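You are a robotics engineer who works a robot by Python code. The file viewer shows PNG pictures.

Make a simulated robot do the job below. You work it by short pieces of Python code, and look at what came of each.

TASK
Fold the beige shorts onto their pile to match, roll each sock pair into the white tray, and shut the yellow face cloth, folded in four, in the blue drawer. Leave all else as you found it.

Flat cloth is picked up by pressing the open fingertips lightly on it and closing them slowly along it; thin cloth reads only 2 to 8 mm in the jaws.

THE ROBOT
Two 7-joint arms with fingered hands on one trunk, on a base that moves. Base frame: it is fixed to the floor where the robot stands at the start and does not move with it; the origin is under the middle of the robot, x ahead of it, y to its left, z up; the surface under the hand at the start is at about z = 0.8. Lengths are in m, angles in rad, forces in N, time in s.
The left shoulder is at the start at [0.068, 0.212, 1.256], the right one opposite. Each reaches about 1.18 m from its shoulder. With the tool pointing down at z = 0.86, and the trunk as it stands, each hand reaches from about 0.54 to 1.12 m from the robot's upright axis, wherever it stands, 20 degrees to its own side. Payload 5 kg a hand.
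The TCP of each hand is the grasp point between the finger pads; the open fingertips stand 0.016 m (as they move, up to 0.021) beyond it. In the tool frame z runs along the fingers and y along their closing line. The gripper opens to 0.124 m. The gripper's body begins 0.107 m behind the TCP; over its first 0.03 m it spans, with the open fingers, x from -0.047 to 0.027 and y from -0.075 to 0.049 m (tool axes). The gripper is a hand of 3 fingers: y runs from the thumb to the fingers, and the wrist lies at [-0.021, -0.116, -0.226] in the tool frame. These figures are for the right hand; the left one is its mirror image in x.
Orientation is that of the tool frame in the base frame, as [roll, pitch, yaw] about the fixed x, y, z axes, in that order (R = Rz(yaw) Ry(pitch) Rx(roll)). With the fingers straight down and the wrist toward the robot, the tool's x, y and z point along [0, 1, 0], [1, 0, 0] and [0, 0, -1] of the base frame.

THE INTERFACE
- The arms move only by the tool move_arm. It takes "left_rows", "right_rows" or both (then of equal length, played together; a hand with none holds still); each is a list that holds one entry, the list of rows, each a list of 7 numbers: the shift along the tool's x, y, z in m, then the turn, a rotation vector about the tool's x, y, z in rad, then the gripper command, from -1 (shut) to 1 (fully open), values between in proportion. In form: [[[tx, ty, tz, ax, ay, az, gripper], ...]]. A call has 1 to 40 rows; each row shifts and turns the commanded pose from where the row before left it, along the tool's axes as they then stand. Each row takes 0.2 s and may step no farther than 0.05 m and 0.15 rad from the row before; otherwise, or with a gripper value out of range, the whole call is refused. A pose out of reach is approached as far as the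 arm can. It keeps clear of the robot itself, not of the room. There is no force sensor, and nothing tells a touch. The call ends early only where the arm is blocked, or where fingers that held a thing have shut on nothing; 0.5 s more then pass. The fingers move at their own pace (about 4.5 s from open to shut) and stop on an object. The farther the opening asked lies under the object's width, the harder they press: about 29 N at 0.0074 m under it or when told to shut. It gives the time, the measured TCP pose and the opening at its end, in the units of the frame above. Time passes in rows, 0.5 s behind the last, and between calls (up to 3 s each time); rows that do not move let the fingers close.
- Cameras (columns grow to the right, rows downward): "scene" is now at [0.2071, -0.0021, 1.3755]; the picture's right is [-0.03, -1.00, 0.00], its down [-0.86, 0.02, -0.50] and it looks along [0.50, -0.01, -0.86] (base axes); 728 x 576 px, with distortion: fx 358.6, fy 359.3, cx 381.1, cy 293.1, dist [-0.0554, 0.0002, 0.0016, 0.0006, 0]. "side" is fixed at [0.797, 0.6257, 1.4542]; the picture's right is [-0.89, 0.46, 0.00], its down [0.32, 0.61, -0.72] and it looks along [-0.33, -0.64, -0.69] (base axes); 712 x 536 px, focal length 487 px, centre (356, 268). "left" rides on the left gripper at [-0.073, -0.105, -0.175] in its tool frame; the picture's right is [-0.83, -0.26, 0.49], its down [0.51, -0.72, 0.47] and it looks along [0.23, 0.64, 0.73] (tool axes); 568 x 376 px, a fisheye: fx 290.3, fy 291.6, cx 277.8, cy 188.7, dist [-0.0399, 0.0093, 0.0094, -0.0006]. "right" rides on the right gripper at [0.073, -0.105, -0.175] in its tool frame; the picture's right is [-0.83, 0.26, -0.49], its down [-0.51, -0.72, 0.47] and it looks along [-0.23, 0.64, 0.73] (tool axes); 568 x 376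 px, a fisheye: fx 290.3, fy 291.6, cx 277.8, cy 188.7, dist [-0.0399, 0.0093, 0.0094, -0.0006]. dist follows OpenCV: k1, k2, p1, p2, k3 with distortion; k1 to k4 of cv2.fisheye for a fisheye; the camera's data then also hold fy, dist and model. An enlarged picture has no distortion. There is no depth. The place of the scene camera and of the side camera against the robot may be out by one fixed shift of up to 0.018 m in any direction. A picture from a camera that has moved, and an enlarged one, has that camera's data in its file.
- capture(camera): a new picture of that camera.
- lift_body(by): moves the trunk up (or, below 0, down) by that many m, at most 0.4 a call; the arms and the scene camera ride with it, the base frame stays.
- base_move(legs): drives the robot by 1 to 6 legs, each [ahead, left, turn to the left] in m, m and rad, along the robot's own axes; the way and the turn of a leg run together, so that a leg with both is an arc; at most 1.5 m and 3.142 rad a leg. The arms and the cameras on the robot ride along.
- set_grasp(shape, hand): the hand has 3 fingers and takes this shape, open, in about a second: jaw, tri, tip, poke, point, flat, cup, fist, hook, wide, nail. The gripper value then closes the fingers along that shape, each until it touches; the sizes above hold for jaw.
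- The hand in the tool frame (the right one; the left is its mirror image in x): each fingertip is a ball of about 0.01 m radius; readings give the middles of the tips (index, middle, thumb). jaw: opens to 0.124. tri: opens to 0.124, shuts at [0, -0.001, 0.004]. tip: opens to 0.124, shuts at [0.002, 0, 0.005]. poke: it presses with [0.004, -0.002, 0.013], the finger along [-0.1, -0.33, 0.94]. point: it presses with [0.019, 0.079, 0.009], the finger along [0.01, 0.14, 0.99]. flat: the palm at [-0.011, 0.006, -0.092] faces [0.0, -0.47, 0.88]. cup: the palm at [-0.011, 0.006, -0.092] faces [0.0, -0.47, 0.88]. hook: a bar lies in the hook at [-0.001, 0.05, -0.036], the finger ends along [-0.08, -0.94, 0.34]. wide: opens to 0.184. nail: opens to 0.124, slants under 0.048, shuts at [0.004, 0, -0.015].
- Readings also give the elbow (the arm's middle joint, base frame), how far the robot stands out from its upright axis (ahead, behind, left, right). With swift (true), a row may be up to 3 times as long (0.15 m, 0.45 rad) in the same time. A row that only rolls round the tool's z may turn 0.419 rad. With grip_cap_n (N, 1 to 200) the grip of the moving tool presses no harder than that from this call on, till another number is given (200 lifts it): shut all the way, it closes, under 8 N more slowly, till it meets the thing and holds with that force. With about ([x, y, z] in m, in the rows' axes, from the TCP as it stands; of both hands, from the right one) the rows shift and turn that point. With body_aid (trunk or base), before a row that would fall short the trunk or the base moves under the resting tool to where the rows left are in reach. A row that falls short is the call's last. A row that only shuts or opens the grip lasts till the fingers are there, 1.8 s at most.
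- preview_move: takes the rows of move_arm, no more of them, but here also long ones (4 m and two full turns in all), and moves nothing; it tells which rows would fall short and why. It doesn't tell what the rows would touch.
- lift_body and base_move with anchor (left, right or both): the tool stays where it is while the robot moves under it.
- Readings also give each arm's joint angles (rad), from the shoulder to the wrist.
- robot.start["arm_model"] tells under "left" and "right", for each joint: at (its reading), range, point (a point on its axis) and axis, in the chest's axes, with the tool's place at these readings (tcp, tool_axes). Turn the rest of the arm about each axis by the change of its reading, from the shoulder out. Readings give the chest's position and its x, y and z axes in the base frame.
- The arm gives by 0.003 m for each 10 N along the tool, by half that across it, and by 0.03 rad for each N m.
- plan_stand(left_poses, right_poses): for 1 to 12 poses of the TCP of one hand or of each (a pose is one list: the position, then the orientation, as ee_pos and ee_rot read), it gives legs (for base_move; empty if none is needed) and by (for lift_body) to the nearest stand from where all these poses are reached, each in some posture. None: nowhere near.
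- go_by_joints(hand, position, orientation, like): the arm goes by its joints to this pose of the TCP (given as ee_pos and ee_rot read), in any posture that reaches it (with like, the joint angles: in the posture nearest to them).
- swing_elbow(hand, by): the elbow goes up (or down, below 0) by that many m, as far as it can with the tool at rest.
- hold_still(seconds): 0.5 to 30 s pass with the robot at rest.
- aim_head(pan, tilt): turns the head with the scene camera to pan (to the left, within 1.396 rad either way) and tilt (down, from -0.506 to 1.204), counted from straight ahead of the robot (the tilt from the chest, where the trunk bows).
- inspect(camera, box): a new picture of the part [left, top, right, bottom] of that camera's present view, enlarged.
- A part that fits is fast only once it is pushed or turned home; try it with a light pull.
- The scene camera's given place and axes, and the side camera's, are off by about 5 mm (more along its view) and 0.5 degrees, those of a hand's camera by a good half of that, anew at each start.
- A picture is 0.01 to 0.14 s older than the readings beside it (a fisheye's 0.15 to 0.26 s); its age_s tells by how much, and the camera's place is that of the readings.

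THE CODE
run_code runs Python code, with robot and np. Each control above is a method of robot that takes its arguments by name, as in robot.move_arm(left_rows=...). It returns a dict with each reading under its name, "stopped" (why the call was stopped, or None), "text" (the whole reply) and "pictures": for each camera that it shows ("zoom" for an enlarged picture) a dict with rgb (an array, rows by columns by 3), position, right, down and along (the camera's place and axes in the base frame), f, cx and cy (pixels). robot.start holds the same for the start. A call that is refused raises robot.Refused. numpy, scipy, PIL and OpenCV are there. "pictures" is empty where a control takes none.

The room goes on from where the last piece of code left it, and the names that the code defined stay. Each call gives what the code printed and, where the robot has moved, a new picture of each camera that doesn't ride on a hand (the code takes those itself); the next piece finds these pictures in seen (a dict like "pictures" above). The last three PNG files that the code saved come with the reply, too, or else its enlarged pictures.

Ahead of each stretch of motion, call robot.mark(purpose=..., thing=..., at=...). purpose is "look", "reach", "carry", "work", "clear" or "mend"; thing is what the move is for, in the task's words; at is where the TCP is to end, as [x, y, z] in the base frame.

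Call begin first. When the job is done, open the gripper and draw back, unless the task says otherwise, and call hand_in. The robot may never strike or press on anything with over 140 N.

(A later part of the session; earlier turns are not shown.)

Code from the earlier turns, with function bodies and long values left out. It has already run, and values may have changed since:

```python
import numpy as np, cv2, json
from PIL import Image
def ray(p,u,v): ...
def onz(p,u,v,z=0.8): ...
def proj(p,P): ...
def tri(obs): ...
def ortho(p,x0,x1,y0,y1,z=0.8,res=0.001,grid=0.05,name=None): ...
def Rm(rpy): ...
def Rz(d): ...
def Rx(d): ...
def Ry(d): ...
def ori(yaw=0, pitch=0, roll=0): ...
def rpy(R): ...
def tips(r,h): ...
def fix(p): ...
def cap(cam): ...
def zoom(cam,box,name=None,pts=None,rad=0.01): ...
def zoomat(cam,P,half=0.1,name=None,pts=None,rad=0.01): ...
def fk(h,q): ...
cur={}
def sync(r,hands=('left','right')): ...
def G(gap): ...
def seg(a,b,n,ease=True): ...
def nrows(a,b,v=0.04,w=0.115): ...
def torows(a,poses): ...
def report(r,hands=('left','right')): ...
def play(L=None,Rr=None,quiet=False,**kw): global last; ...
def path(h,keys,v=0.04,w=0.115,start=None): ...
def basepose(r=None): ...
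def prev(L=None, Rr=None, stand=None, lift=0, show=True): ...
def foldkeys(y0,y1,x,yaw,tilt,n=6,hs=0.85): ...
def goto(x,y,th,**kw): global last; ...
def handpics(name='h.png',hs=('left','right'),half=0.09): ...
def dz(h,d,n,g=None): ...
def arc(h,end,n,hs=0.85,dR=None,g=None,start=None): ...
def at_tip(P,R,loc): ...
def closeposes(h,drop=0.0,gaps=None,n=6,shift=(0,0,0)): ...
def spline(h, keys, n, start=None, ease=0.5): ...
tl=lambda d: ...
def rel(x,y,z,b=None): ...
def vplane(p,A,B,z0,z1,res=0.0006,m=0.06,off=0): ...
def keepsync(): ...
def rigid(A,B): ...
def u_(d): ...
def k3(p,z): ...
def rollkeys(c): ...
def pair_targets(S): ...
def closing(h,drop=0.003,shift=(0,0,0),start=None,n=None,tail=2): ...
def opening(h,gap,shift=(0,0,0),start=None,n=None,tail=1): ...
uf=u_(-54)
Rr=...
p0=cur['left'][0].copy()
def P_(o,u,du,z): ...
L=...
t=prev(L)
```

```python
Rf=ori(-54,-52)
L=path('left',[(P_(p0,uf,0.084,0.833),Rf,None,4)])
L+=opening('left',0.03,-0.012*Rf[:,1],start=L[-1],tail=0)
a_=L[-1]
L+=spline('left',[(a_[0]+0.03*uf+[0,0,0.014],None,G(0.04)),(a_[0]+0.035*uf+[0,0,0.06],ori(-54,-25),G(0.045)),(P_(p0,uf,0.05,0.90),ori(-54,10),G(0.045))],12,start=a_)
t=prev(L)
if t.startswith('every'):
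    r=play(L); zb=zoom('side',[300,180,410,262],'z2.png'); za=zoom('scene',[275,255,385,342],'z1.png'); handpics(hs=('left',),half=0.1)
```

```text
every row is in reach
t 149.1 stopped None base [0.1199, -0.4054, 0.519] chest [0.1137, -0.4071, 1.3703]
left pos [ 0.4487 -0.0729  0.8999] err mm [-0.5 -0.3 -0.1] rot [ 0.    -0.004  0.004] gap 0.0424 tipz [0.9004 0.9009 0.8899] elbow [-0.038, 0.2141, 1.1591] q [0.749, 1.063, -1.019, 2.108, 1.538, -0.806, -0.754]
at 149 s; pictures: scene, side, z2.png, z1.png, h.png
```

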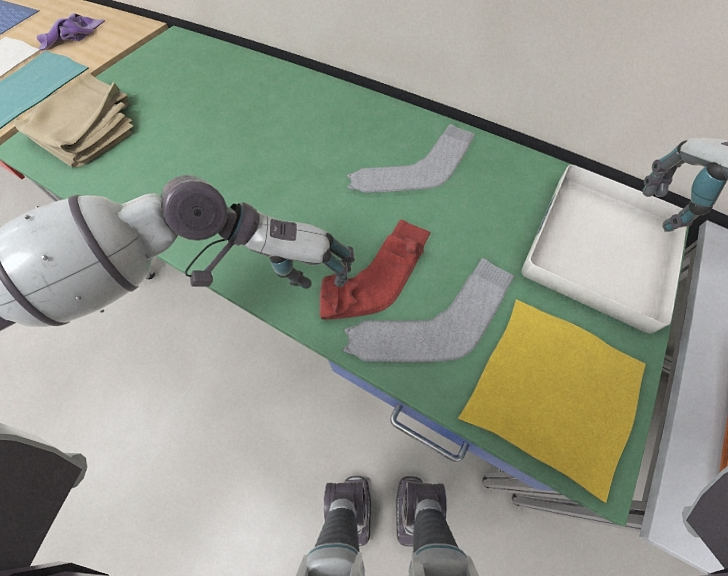

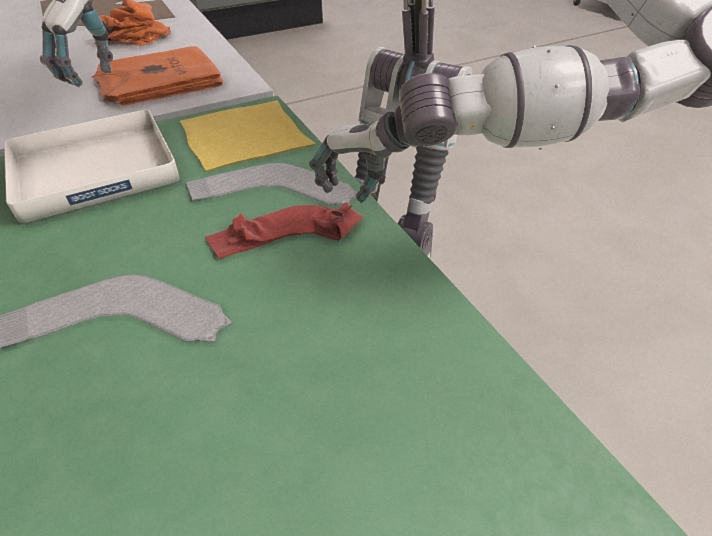

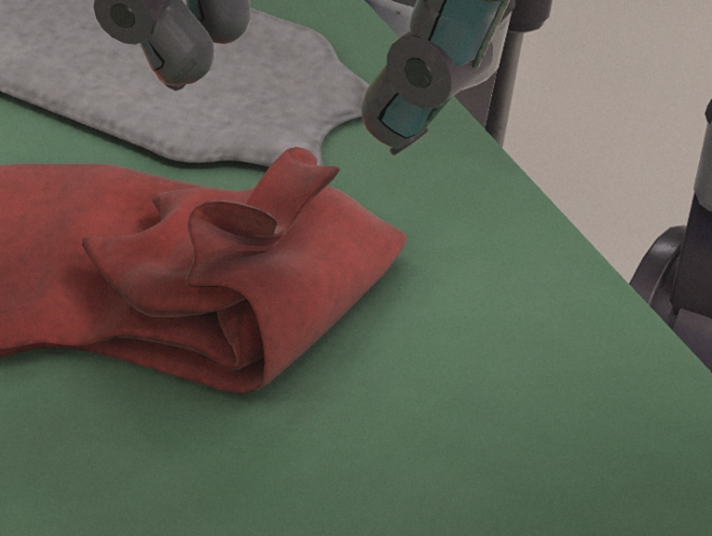

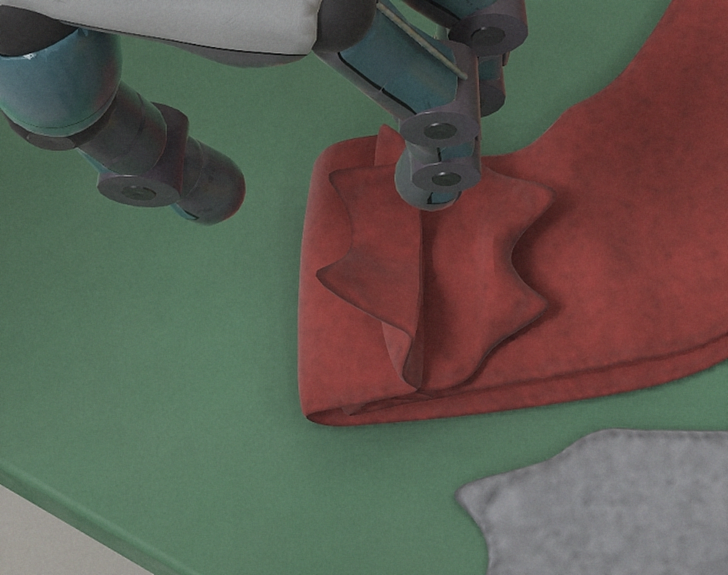

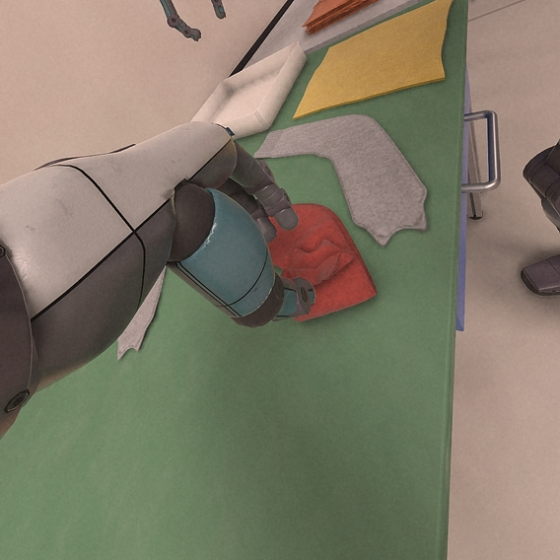

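```python
za=zoom('scene',[290,205,460,340]); zb=zoom('side',[190,170,390,290]); pl=zoomat('left',[0.5,-0.12,0.81],0.12)
Image.fromarray(np.hstack([ortho(p,0.36,0.74,-0.24,0.02,z=0.815,res=0.0005,grid=0.02) for p in (za,zb,pl)])).save('o.png')
```

```text
at 149 s; pictures: o.png
```

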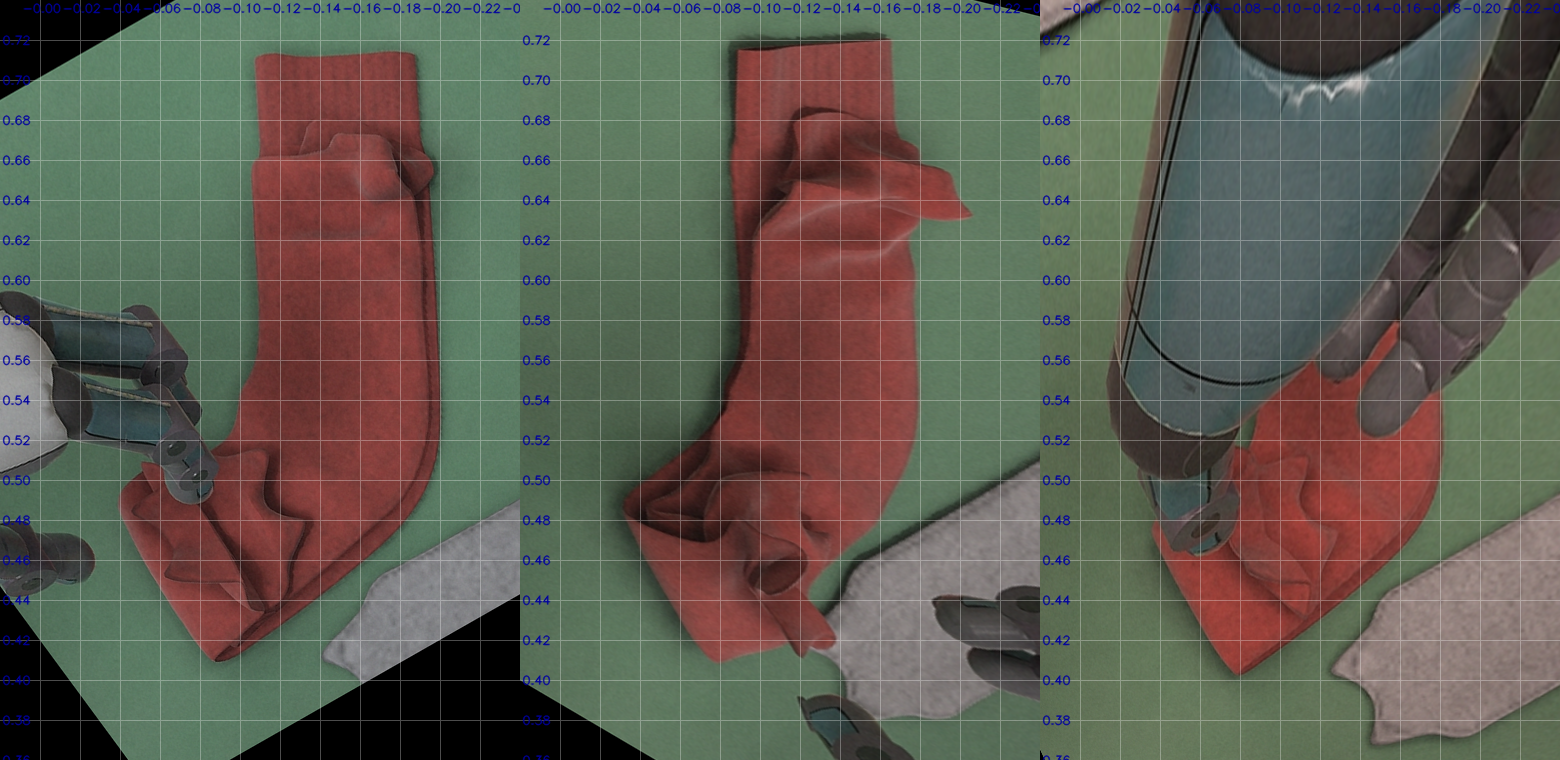

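```python
def thumbloc(gap): return np.array([0,-(gap/2+0.0105),0.0045])
def grip_roll(A,yaw,lean,gap,zt=0.8125,back=0.013,adv=0.014,rise=0.003,gfin=0.0,h='left',n_app=9,pre=None):
    # A: centre of the roll's back edge; returns approach poses and closing poses
    u=u_(yaw); R=ori(yaw,lean); lat=R[:,0]*(-0.002 if h=='left' else 0.002)
    T0=P_(A,u,-back,zt)+lat
    p=T0-R@thumbloc(gap)
    app=spline(h,(pre or [])+[(p-0.012*u+[0,0,0.022],R,G(gap)),(p,R,G(gap))],n_app)
    n=int(np.ceil((gap-gfin)/0.0058)); cl=[]
    for i in range(n+2):
        s=min(1,(i+1)/n); gp=gap+(gfin-gap)*s
        T=T0+adv*s*u+[0,0,rise*s*s]
        cl.append([T-R@thumbloc(max(gp,0.004)),R,G(gp if gp>0.007 else 0)])
    return app,cl
A=np.array([0.447,-0.063])
robot.mark(purpose="work", thing="red sock pair", at=[0.452,-0.07,0.825])
app,cl=grip_roll(A,-58,38,0.04)
t=prev(app+cl)
if t.startswith('every'):
    r=play(app); zb=zoom('side',[300,180,410,262],'z2.png'); za=zoom('scene',[275,255,385,342],'z1.png'); handpics(hs=('left',),half=0.07)
```

```text
every row is in reach
t 151.9 stopped None base [0.1199, -0.4054, 0.519] chest [0.1146, -0.4073, 1.3698]
left pos [ 0.449  -0.0723  0.835 ] err mm [-0.7 -1.2  0.2] rot [-0.002  0.     0.004] gap 0.0416 tipz [0.8487 0.8487 0.8128] elbow [-0.0759, 0.1581, 1.0797] q [0.415, 0.948, -0.784, 1.784, 2.302, -0.855, -1.7]
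at 152 s; pictures: scene, side, z2.png, z1.png, h.png
```

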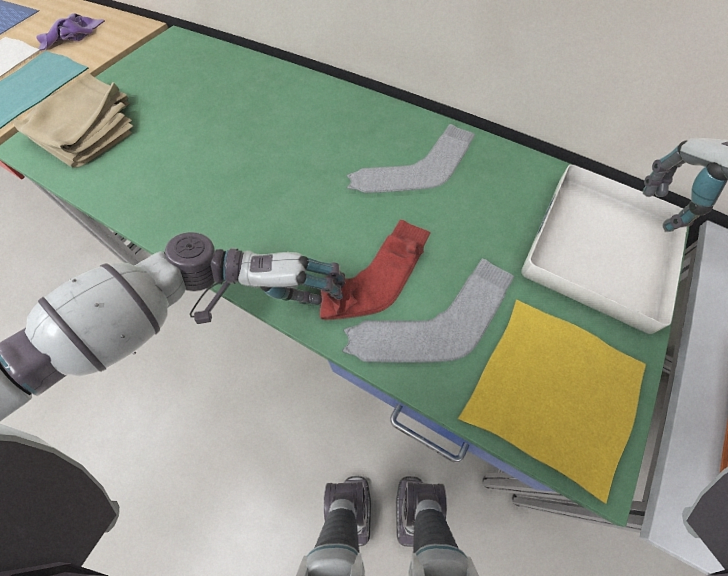

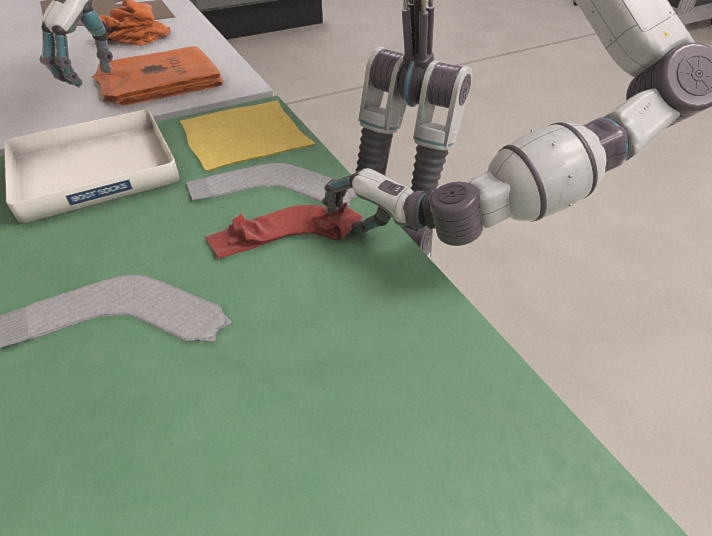

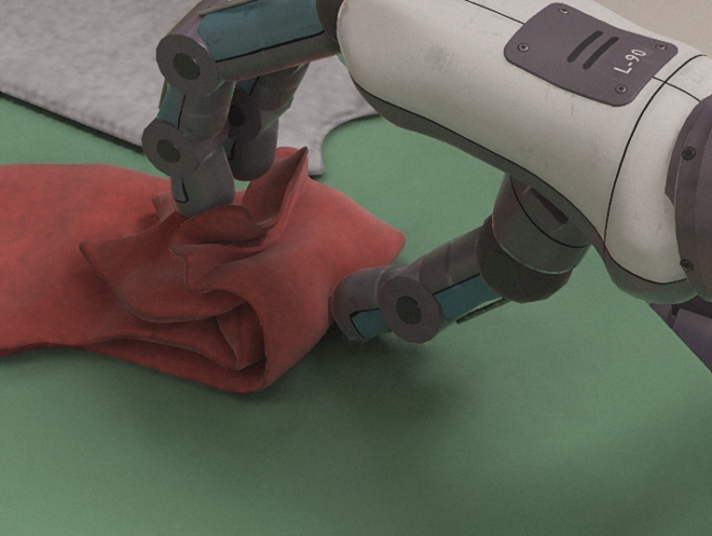

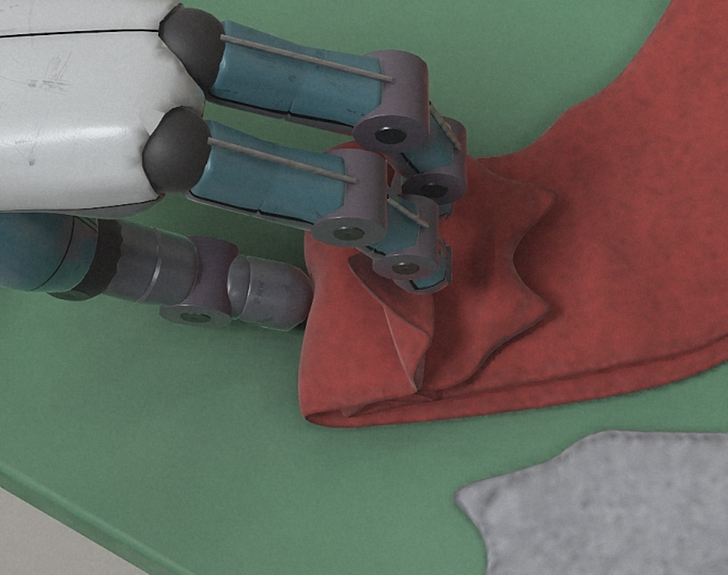

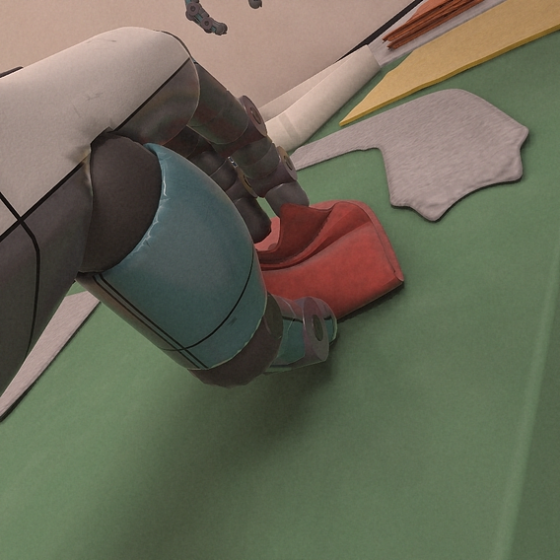

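```python
for q in cl: q[0]=q[0]-[0,0,0.0015]
r=play(cl); print(r['left_fingertips'])
zb=zoom('side',[300,180,410,262],'z3.png')
def flip(keys,n=14):
    return spline('left',keys,n)
p0=cur['left'][0].copy(); print(p0)
L=flip([(P_(p0,u_(-57),0.006,0.838),ori(-57,18),None,0.22),(P_(p0,u_(-55),0.030,0.856),ori(-53,-12),None,0.5),(P_(p0,u_(-52),0.060,0.853),ori(-48,-36),None,0.78),(P_(p0,u_(-50),0.082,0.838),ori(-44,-52),None,1)],15)
t=prev(L)
if t.startswith('every'):
    r=play(L); zb=zoom('side',[280,170,390,252],'z2.png'); za=zoom('scene',[300,245,410,332],'z1.png')
```

```text
t 154.4 stopped None base [0.1199, -0.4054, 0.519] chest [0.1144, -0.4073, 1.3698]
left pos [ 0.4483 -0.0717  0.8262] err mm [-1.3 -0.8  1. ] rot [-0.002  0.     0.004] gap 0.0072 tipz [0.8287 0.8302 0.8224] elbow [-0.0748, 0.154, 1.0759] q [0.408, 0.935, -0.782, 1.766, 2.3, -0.862, -1.714]
[[-0.0103, 0.0118, 0.0061], [0.0159, 0.0101, 0.0028], [-0.0016, -0.0061, 0.0]]
[ 0.4496 -0.0709  0.8252]
every row is in reach
Traceback (most recent call last):
  File "code63", line 11, in <module>
    r=play(L); zb=zoom('side',[280,170,390,252],'z2.png'); za=zoom('scene',[300,245,410,332],'z1.png')
  File "code12", line 35, in play
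    r=robot.move_arm(**args,**kw); last=r
Refused: row 7 steps farther than a row can; nothing moved
at 154 s; pictures: scene, side, z3.png
```

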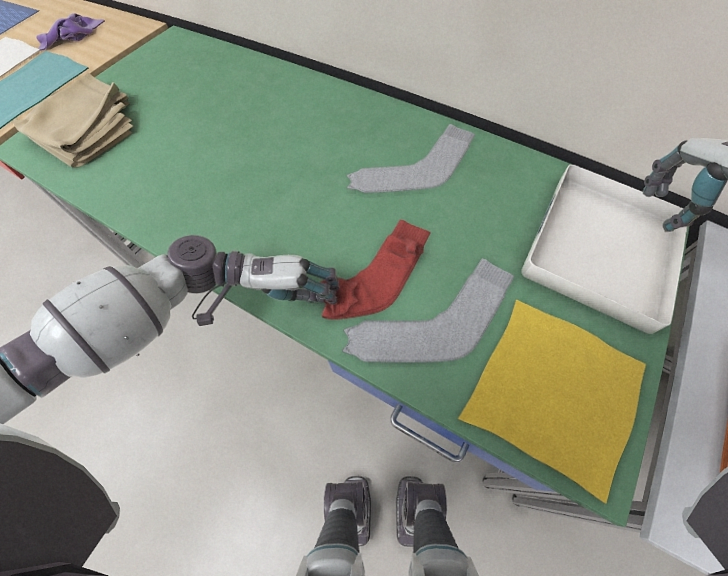

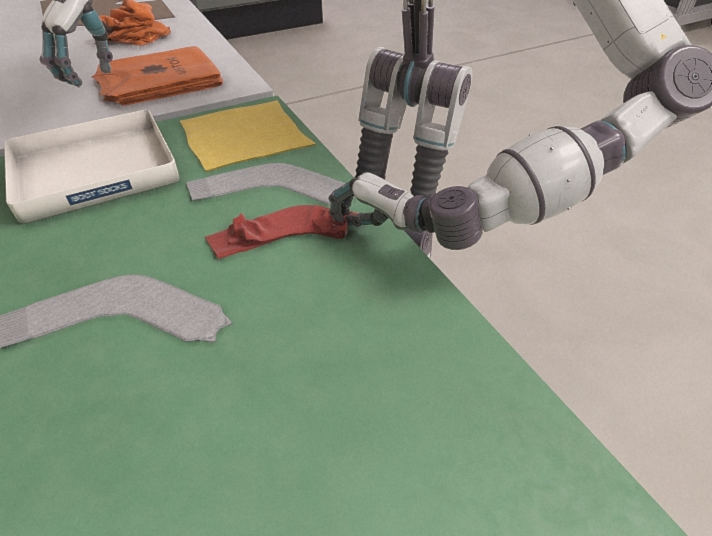

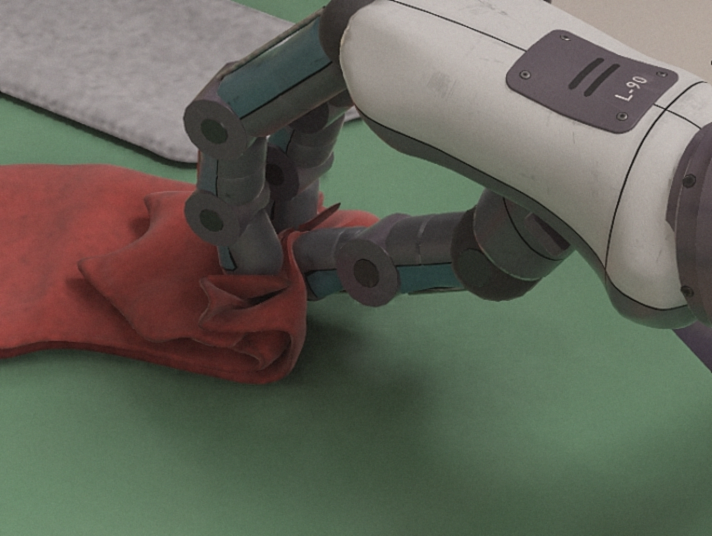

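```python
_spline=spline
def okrows(a,poses):
    R=np.array(torows(a,poses)); return np.linalg.norm(R[:,:3],axis=1).max()<0.049 and np.linalg.norm(R[:,3:6],axis=1).max()<0.147
def spline(h,keys,n,start=None,ease=0.5):
    while True:
        out=_spline(h,keys,n,start,ease)
        if okrows(start or cur[h],out): return out
        n+=1
L=flip([(P_(p0,u_(-57),0.006,0.838),ori(-57,18),None,0.22),(P_(p0,u_(-55),0.030,0.856),ori(-53,-12),None,0.52),(P_(p0,u_(-52),0.060,0.853),ori(-48,-36),None,0.79),(P_(p0,u_(-50),0.080,0.838),ori(-44,-52),None,1)],15)
t=prev(L)
if t.startswith('every'):
    r=play(L); zb=zoom('side',[280,170,390,252],'z2.png'); za=zoom('scene',[300,245,410,332],'z1.png'); handpics(hs=('left',),half=0.08)
```

```text
every row is in reach
t 157.8 stopped None base [0.1199, -0.4054, 0.519] chest [0.1146, -0.4076, 1.37]
left pos [ 0.5007 -0.1329  0.8391] err mm [-0.3 -0.7  1.1] rot [-0.004  0.001  0.002] gap 0.0032 tipz [0.8278 0.8308 0.8444] elbow [0.266, 0.1069, 1.1018] q [1.114, 0.415, -1.445, 1.768, 0.991, -1.803, 0.042]
at 158 s; pictures: scene, side, z2.png, z1.png, h.png
```

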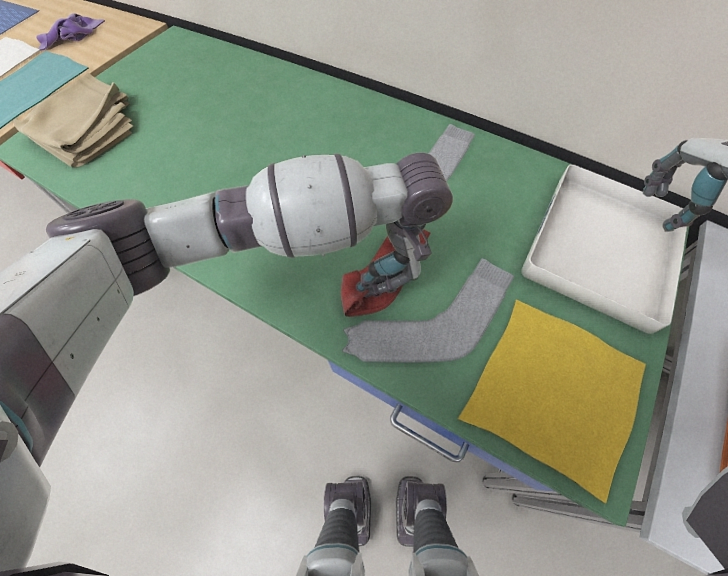

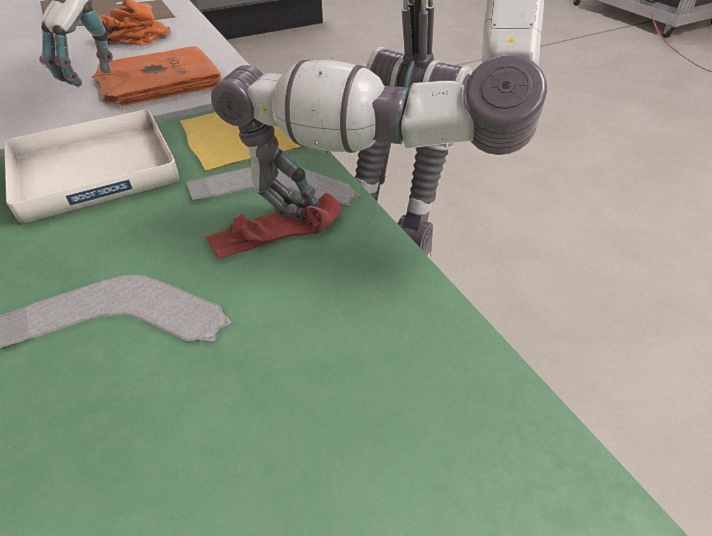

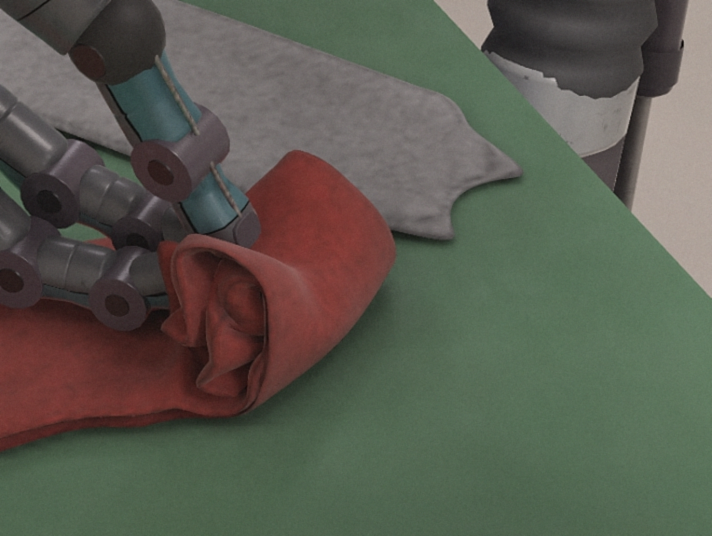

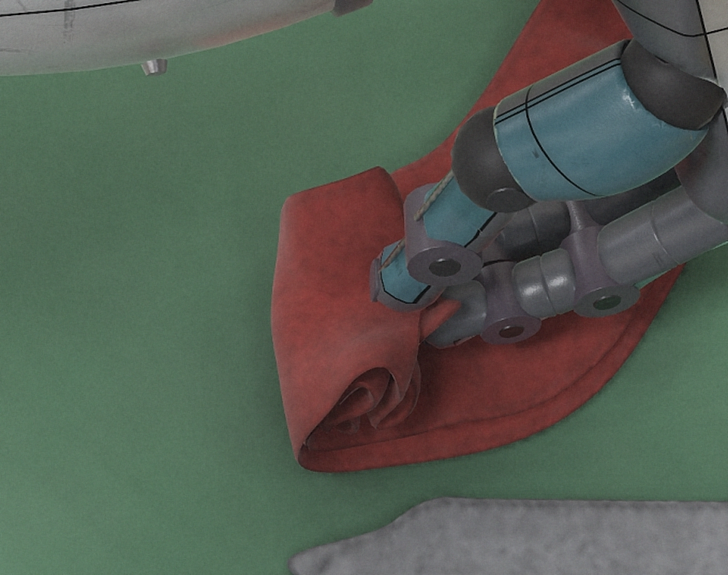

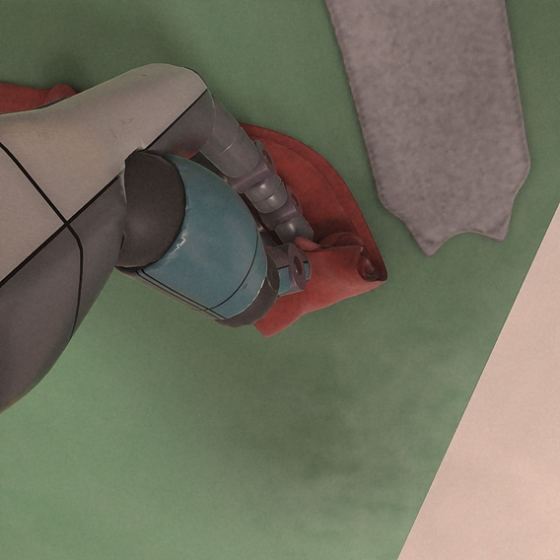

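```python
def release_roll(yaw,start,gap=0.03,lean=-52,back=0.02,z=0.905,g2=0.05,endlean=10,endyaw=None):
    Rf=ori(yaw,lean); u=u_(yaw); endyaw=yaw if endyaw is None else endyaw
    L=opening('left',gap,-0.4*gap*Rf[:,1],start=start,tail=0); a_=L[-1]
    L+=spline('left',[(a_[0]+0.024*u+[0,0,0.014],None,G(gap+0.01)),(a_[0]+0.026*u+[0,0,0.058],ori(yaw,-25),G(g2)),(P_(start[0],u,-back,z),ori(endyaw,endlean),G(g2))],12,start=a_)
    return L
L=path('left',[(P_(cur['left'][0],u_(-35),0.014,0.833),ori(-36,-53),None,3)])
L+=release_roll(-36,L[-1],lean=-53)
t=prev(L)
def rollpics(C):
    global za,zb,pl
    zb=zoomat('side',C,0.075,'z2.png'); za=zoomat('scene',C,0.13); pl=zoomat('left',C,0.12)
    zb2=zoomat('side',C,0.13)
    Image.fromarray(np.hstack([ortho(p,C[0]-0.1,C[0]+0.22,C[1]-0.12,C[1]+0.12,z=0.815,res=0.0005,grid=0.02) for p in (za,zb2,pl)])).save('o.png')
if t.startswith('every'):
    r=play(L); rollpics([0.51,-0.13,0.82])
```

```text
every row is in reach
t 162.7 stopped None base [0.1199, -0.4054, 0.519] chest [0.1149, -0.4073, 1.3697]
left pos [ 0.4955 -0.1292  0.9056] err mm [-0.8 -0.7  0.6] rot [ 0.002 -0.001 -0.001] gap 0.0488 tipz [0.9062 0.9063 0.8952] elbow [0.0091, 0.2121, 1.1449] q [0.857, 0.977, -1.19, 2.204, 0.969, -0.712, -0.007]
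at 163 s; pictures: scene, side, z2.png, o.png
```

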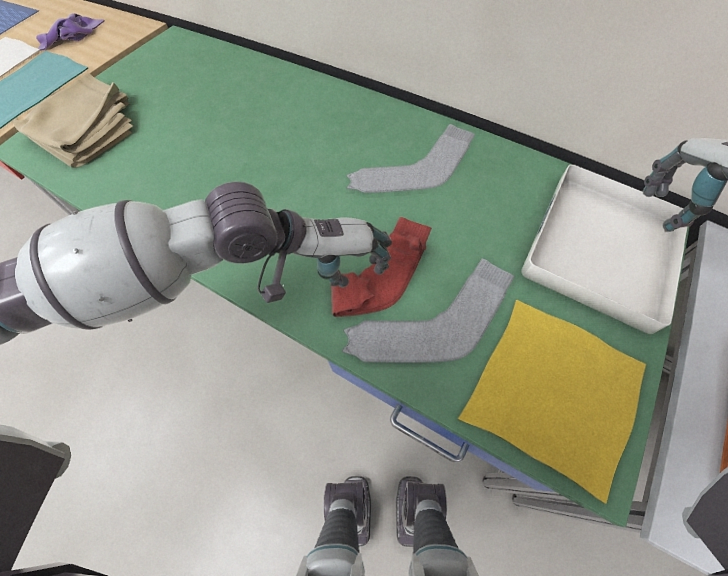

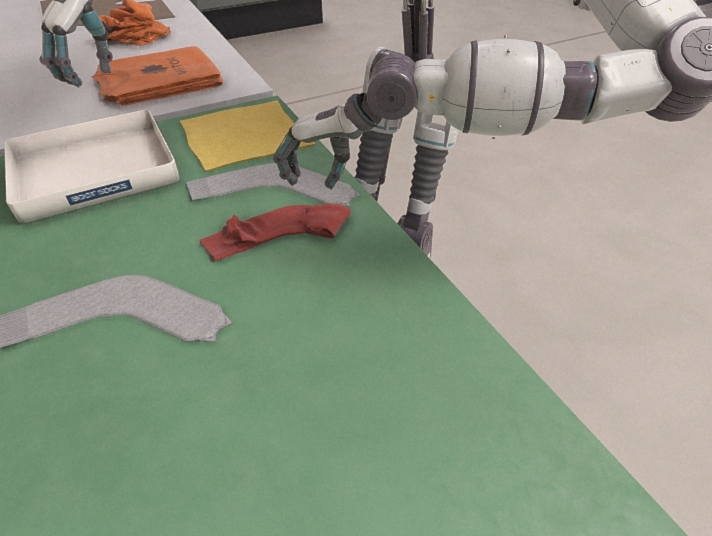

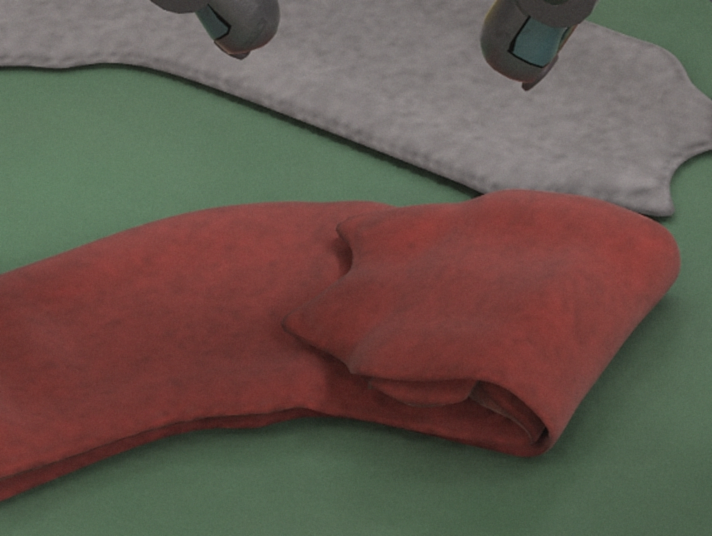

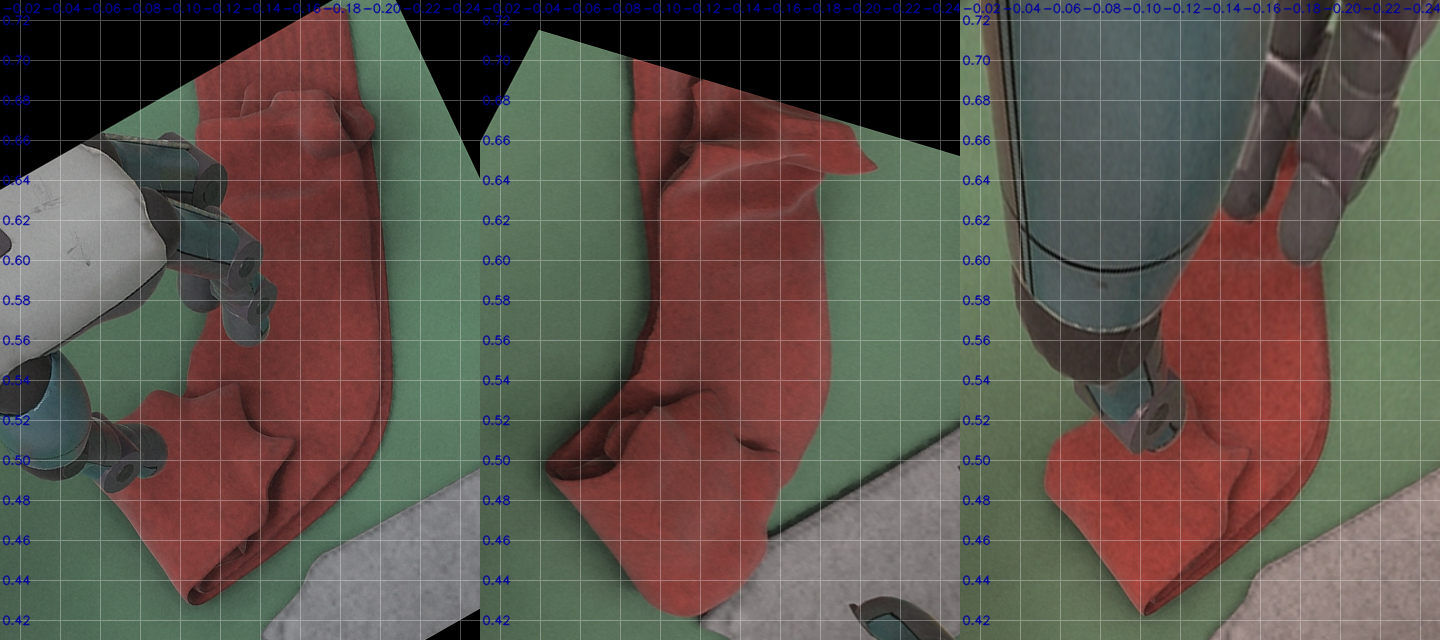

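```python
A=np.array([0.4635,-0.079])
robot.mark(purpose="work", thing="red sock pair", at=[0.549,-0.147,0.836])
app,cl=grip_roll(A,-54,40,0.036,zt=0.8105,adv=0.018,rise=0.0)
t=prev(app+cl)
if t.startswith('every'):
    r=play(app+cl); print(r['left_fingertips']); zb=zoomat('side',[0.48,-0.1,0.82],0.075,'z2.png'); za=zoomat('scene',[0.48,-0.1,0.82],0.08,'z1.png')
```

```text
every row is in reach
t 166.8 stopped None base [0.1199, -0.4054, 0.519] chest [0.1139, -0.4075, 1.3703]
left pos [ 0.4672 -0.0904  0.8224] err mm [-1.5 -0.8  0.4] rot [ 0.001 -0.     0.003] gap 0.006 tipz [0.8266 0.8259 0.8156] elbow [-0.0638, 0.1598, 1.0801] q [0.459, 0.939, -0.895, 1.773, 2.409, -0.733, -1.791]
[[-0.0077, 0.0121, 0.0046], [0.0158, 0.0092, 0.0032], [-0.0004, -0.0086, 0.0016]]
at 167 s; pictures: scene, side, z2.png, z1.png
```

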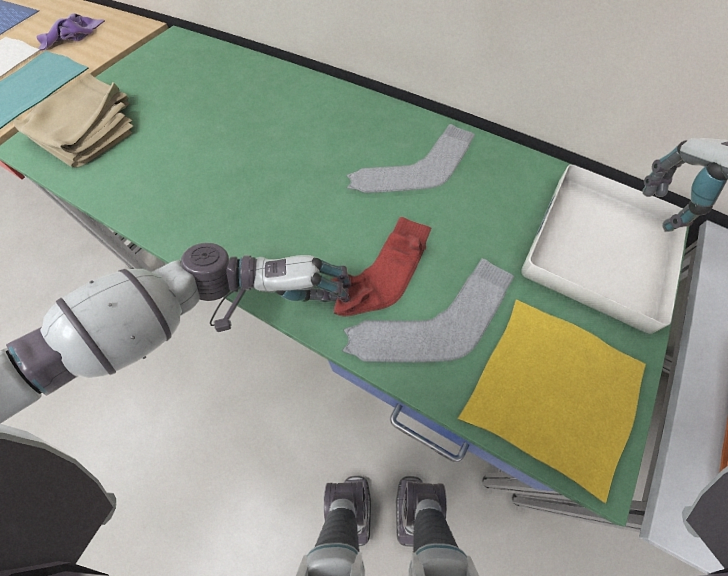

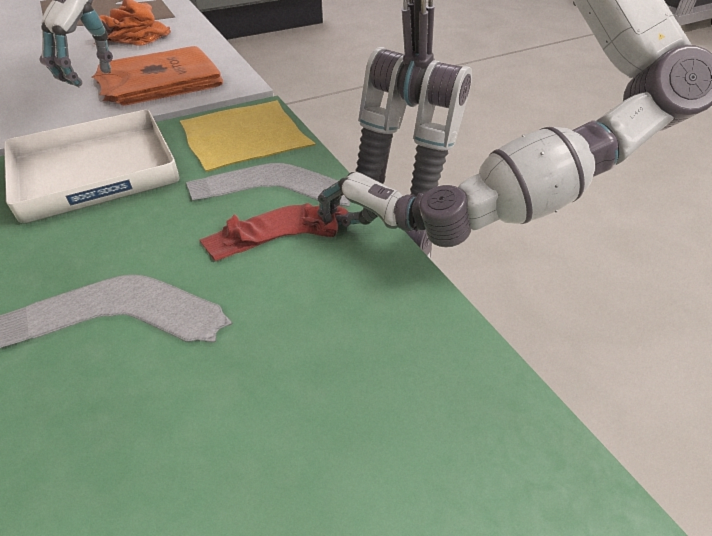

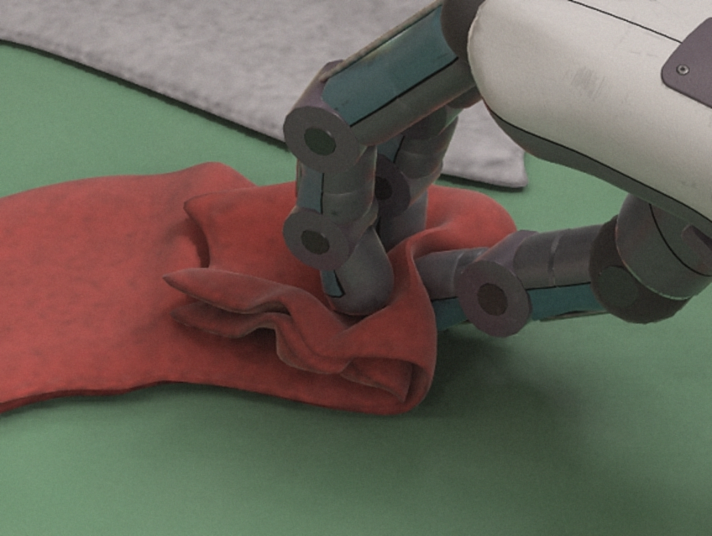

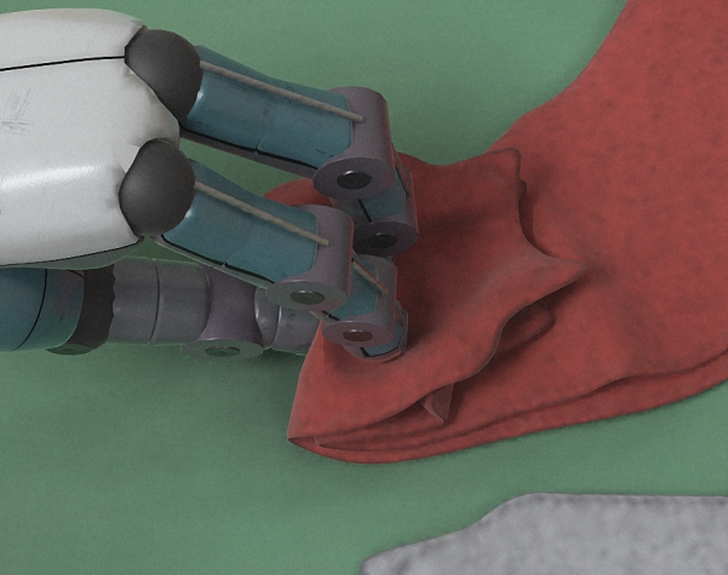

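```python
L=flip([([0.473,-0.096,0.845],ori(-53,18),None,0.22),([0.490,-0.118,0.868],ori(-45,-14),None,0.52),([0.522,-0.139,0.862],ori(-32,-40),None,0.8),([0.556,-0.148,0.837],ori(-18,-52),None,1)],16)
t=prev(L)
if t.startswith('every'):
    r=play(L); zb=zoomat('side',[0.535,-0.14,0.82],0.075,'z2.png'); za=zoomat('scene',[0.535,-0.14,0.82],0.09,'z1.png'); handpics(hs=('left',),half=0.08)
```

```text
every row is in reach
t 172.5 stopped None base [0.1199, -0.4054, 0.519] chest [0.1147, -0.4076, 1.3701]
left pos [ 0.5551 -0.1488  0.8377] err mm [-0.9 -0.8  0.7] rot [ 0.     0.    -0.001] gap 0.0 tipz [0.8281 0.83   0.8442] elbow [0.313, 0.1, 1.1439] q [1.243, 0.351, -1.529, 1.562, 1.196, -1.676, 0.4]
at 173 s; pictures: scene, side, z2.png, z1.png, h.png
```

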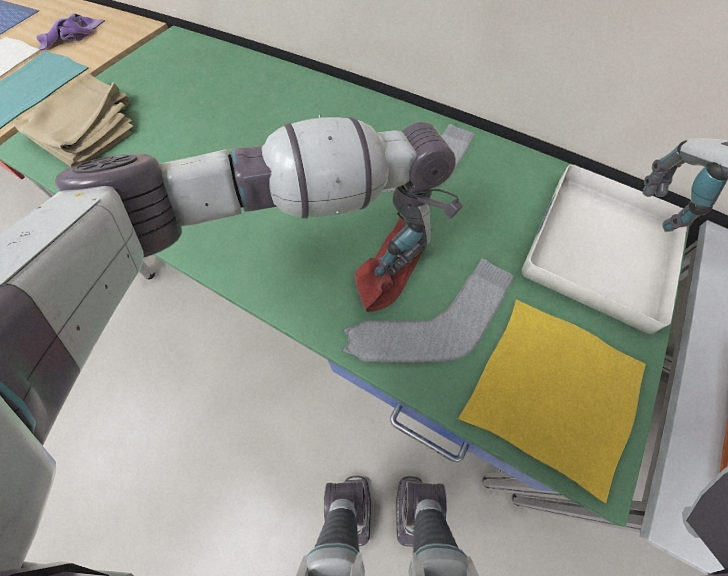

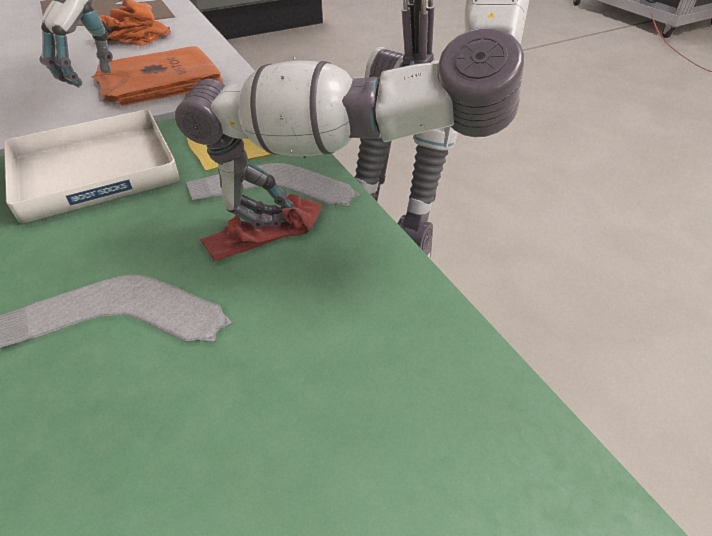

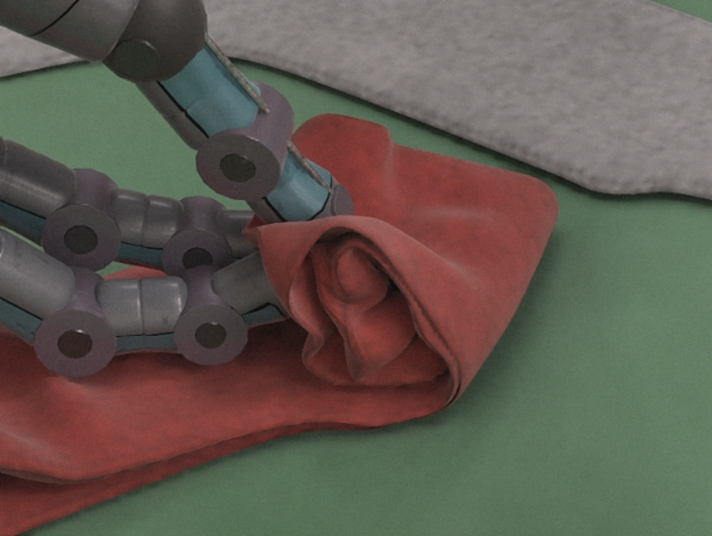

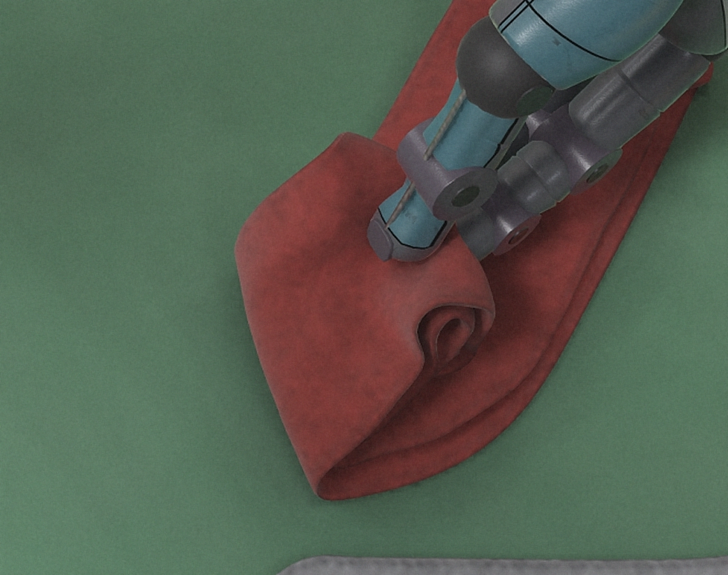

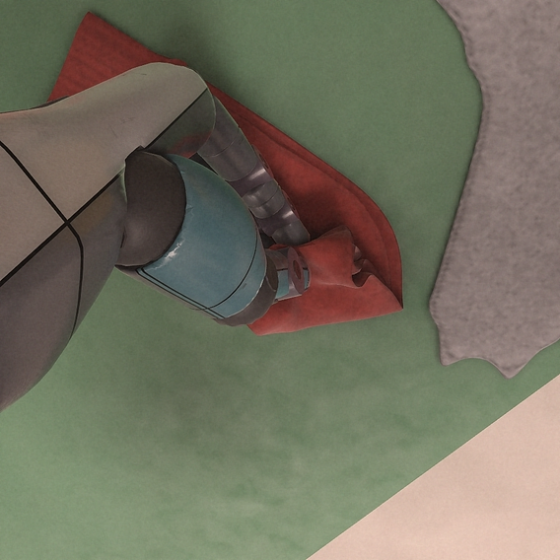

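```python
L=path('left',[([0.566,-0.155,0.8325],ori(-10,-52),None,3)])
L+=release_roll(-10,L[-1],lean=-52,back=0.03,endyaw=-25)
t=prev(L)
if t.startswith('every'):
    r=play(L); rollpics([0.535,-0.14,0.82])
```

```text
every row is in reach
t 178.7 stopped None base [0.1199, -0.4054, 0.519] chest [0.114, -0.4074, 1.3703]
left pos [ 0.5353 -0.1508  0.9059] err mm [-1.2 -1.   0.9] rot [-0.002 -0.005 -0.001] gap 0.0468 tipz [0.9081 0.9073 0.8959] elbow [0.062, 0.2121, 1.148] q [0.99, 0.897, -1.358, 2.201, 0.634, -0.752, 0.464]
at 179 s; pictures: scene, side, z2.png, o.png
```

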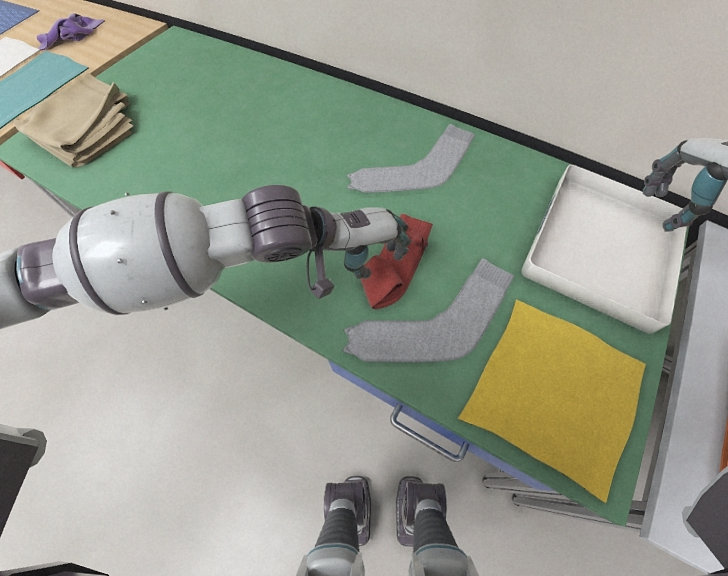

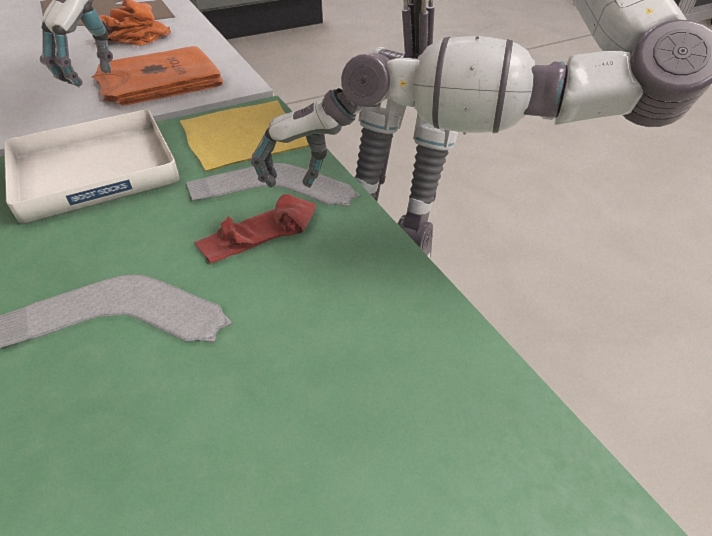

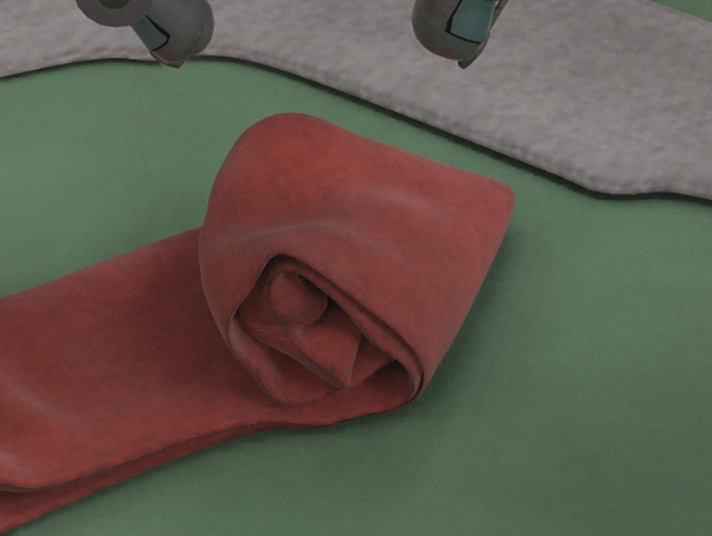

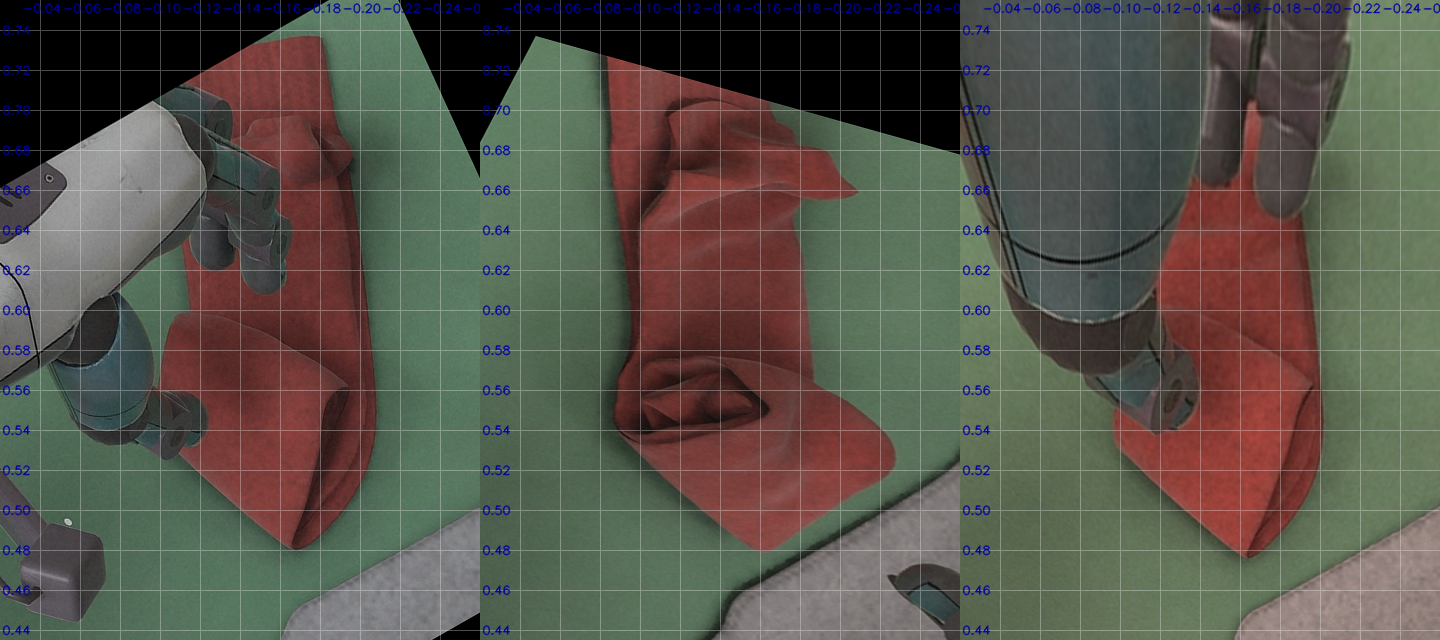

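```python
A=np.array([0.507,-0.132])
robot.mark(purpose="work", thing="red sock pair", at=[0.635,-0.155,0.84])
app,cl=grip_roll(A,-33,40,0.066,zt=0.8105,adv=0.022,rise=0.001,gfin=0.014)
t=prev(app+cl)
if t.startswith('every'):
    r=play(app+cl); print(r['left_fingertips']); zb=zoomat('side',[0.54,-0.14,0.82],0.075,'z2.png'); za=zoomat('scene',[0.54,-0.14,0.82],0.08,'z1.png')
```

```text
every row is in reach
t 183.1 stopped None base [0.1199, -0.4054, 0.519] chest [0.1146, -0.4074, 1.3698]
left pos [ 0.521  -0.1455  0.8267] err mm [-1.3 -1.2  0.5] rot [-0.004 -0.001 -0.002] gap 0.0132 tipz [0.832  0.8333 0.8198] elbow [-0.026, 0.183, 1.1022] q [0.665, 0.955, -1.293, 1.937, 0.382, 0.14, 0.367]
[[-0.0076, 0.0128, 0.0039], [0.0153, 0.0151, 0.004], [-0.0007, -0.0099, 0.0007]]
at 183 s; pictures: scene, side, z2.png, z1.png
```

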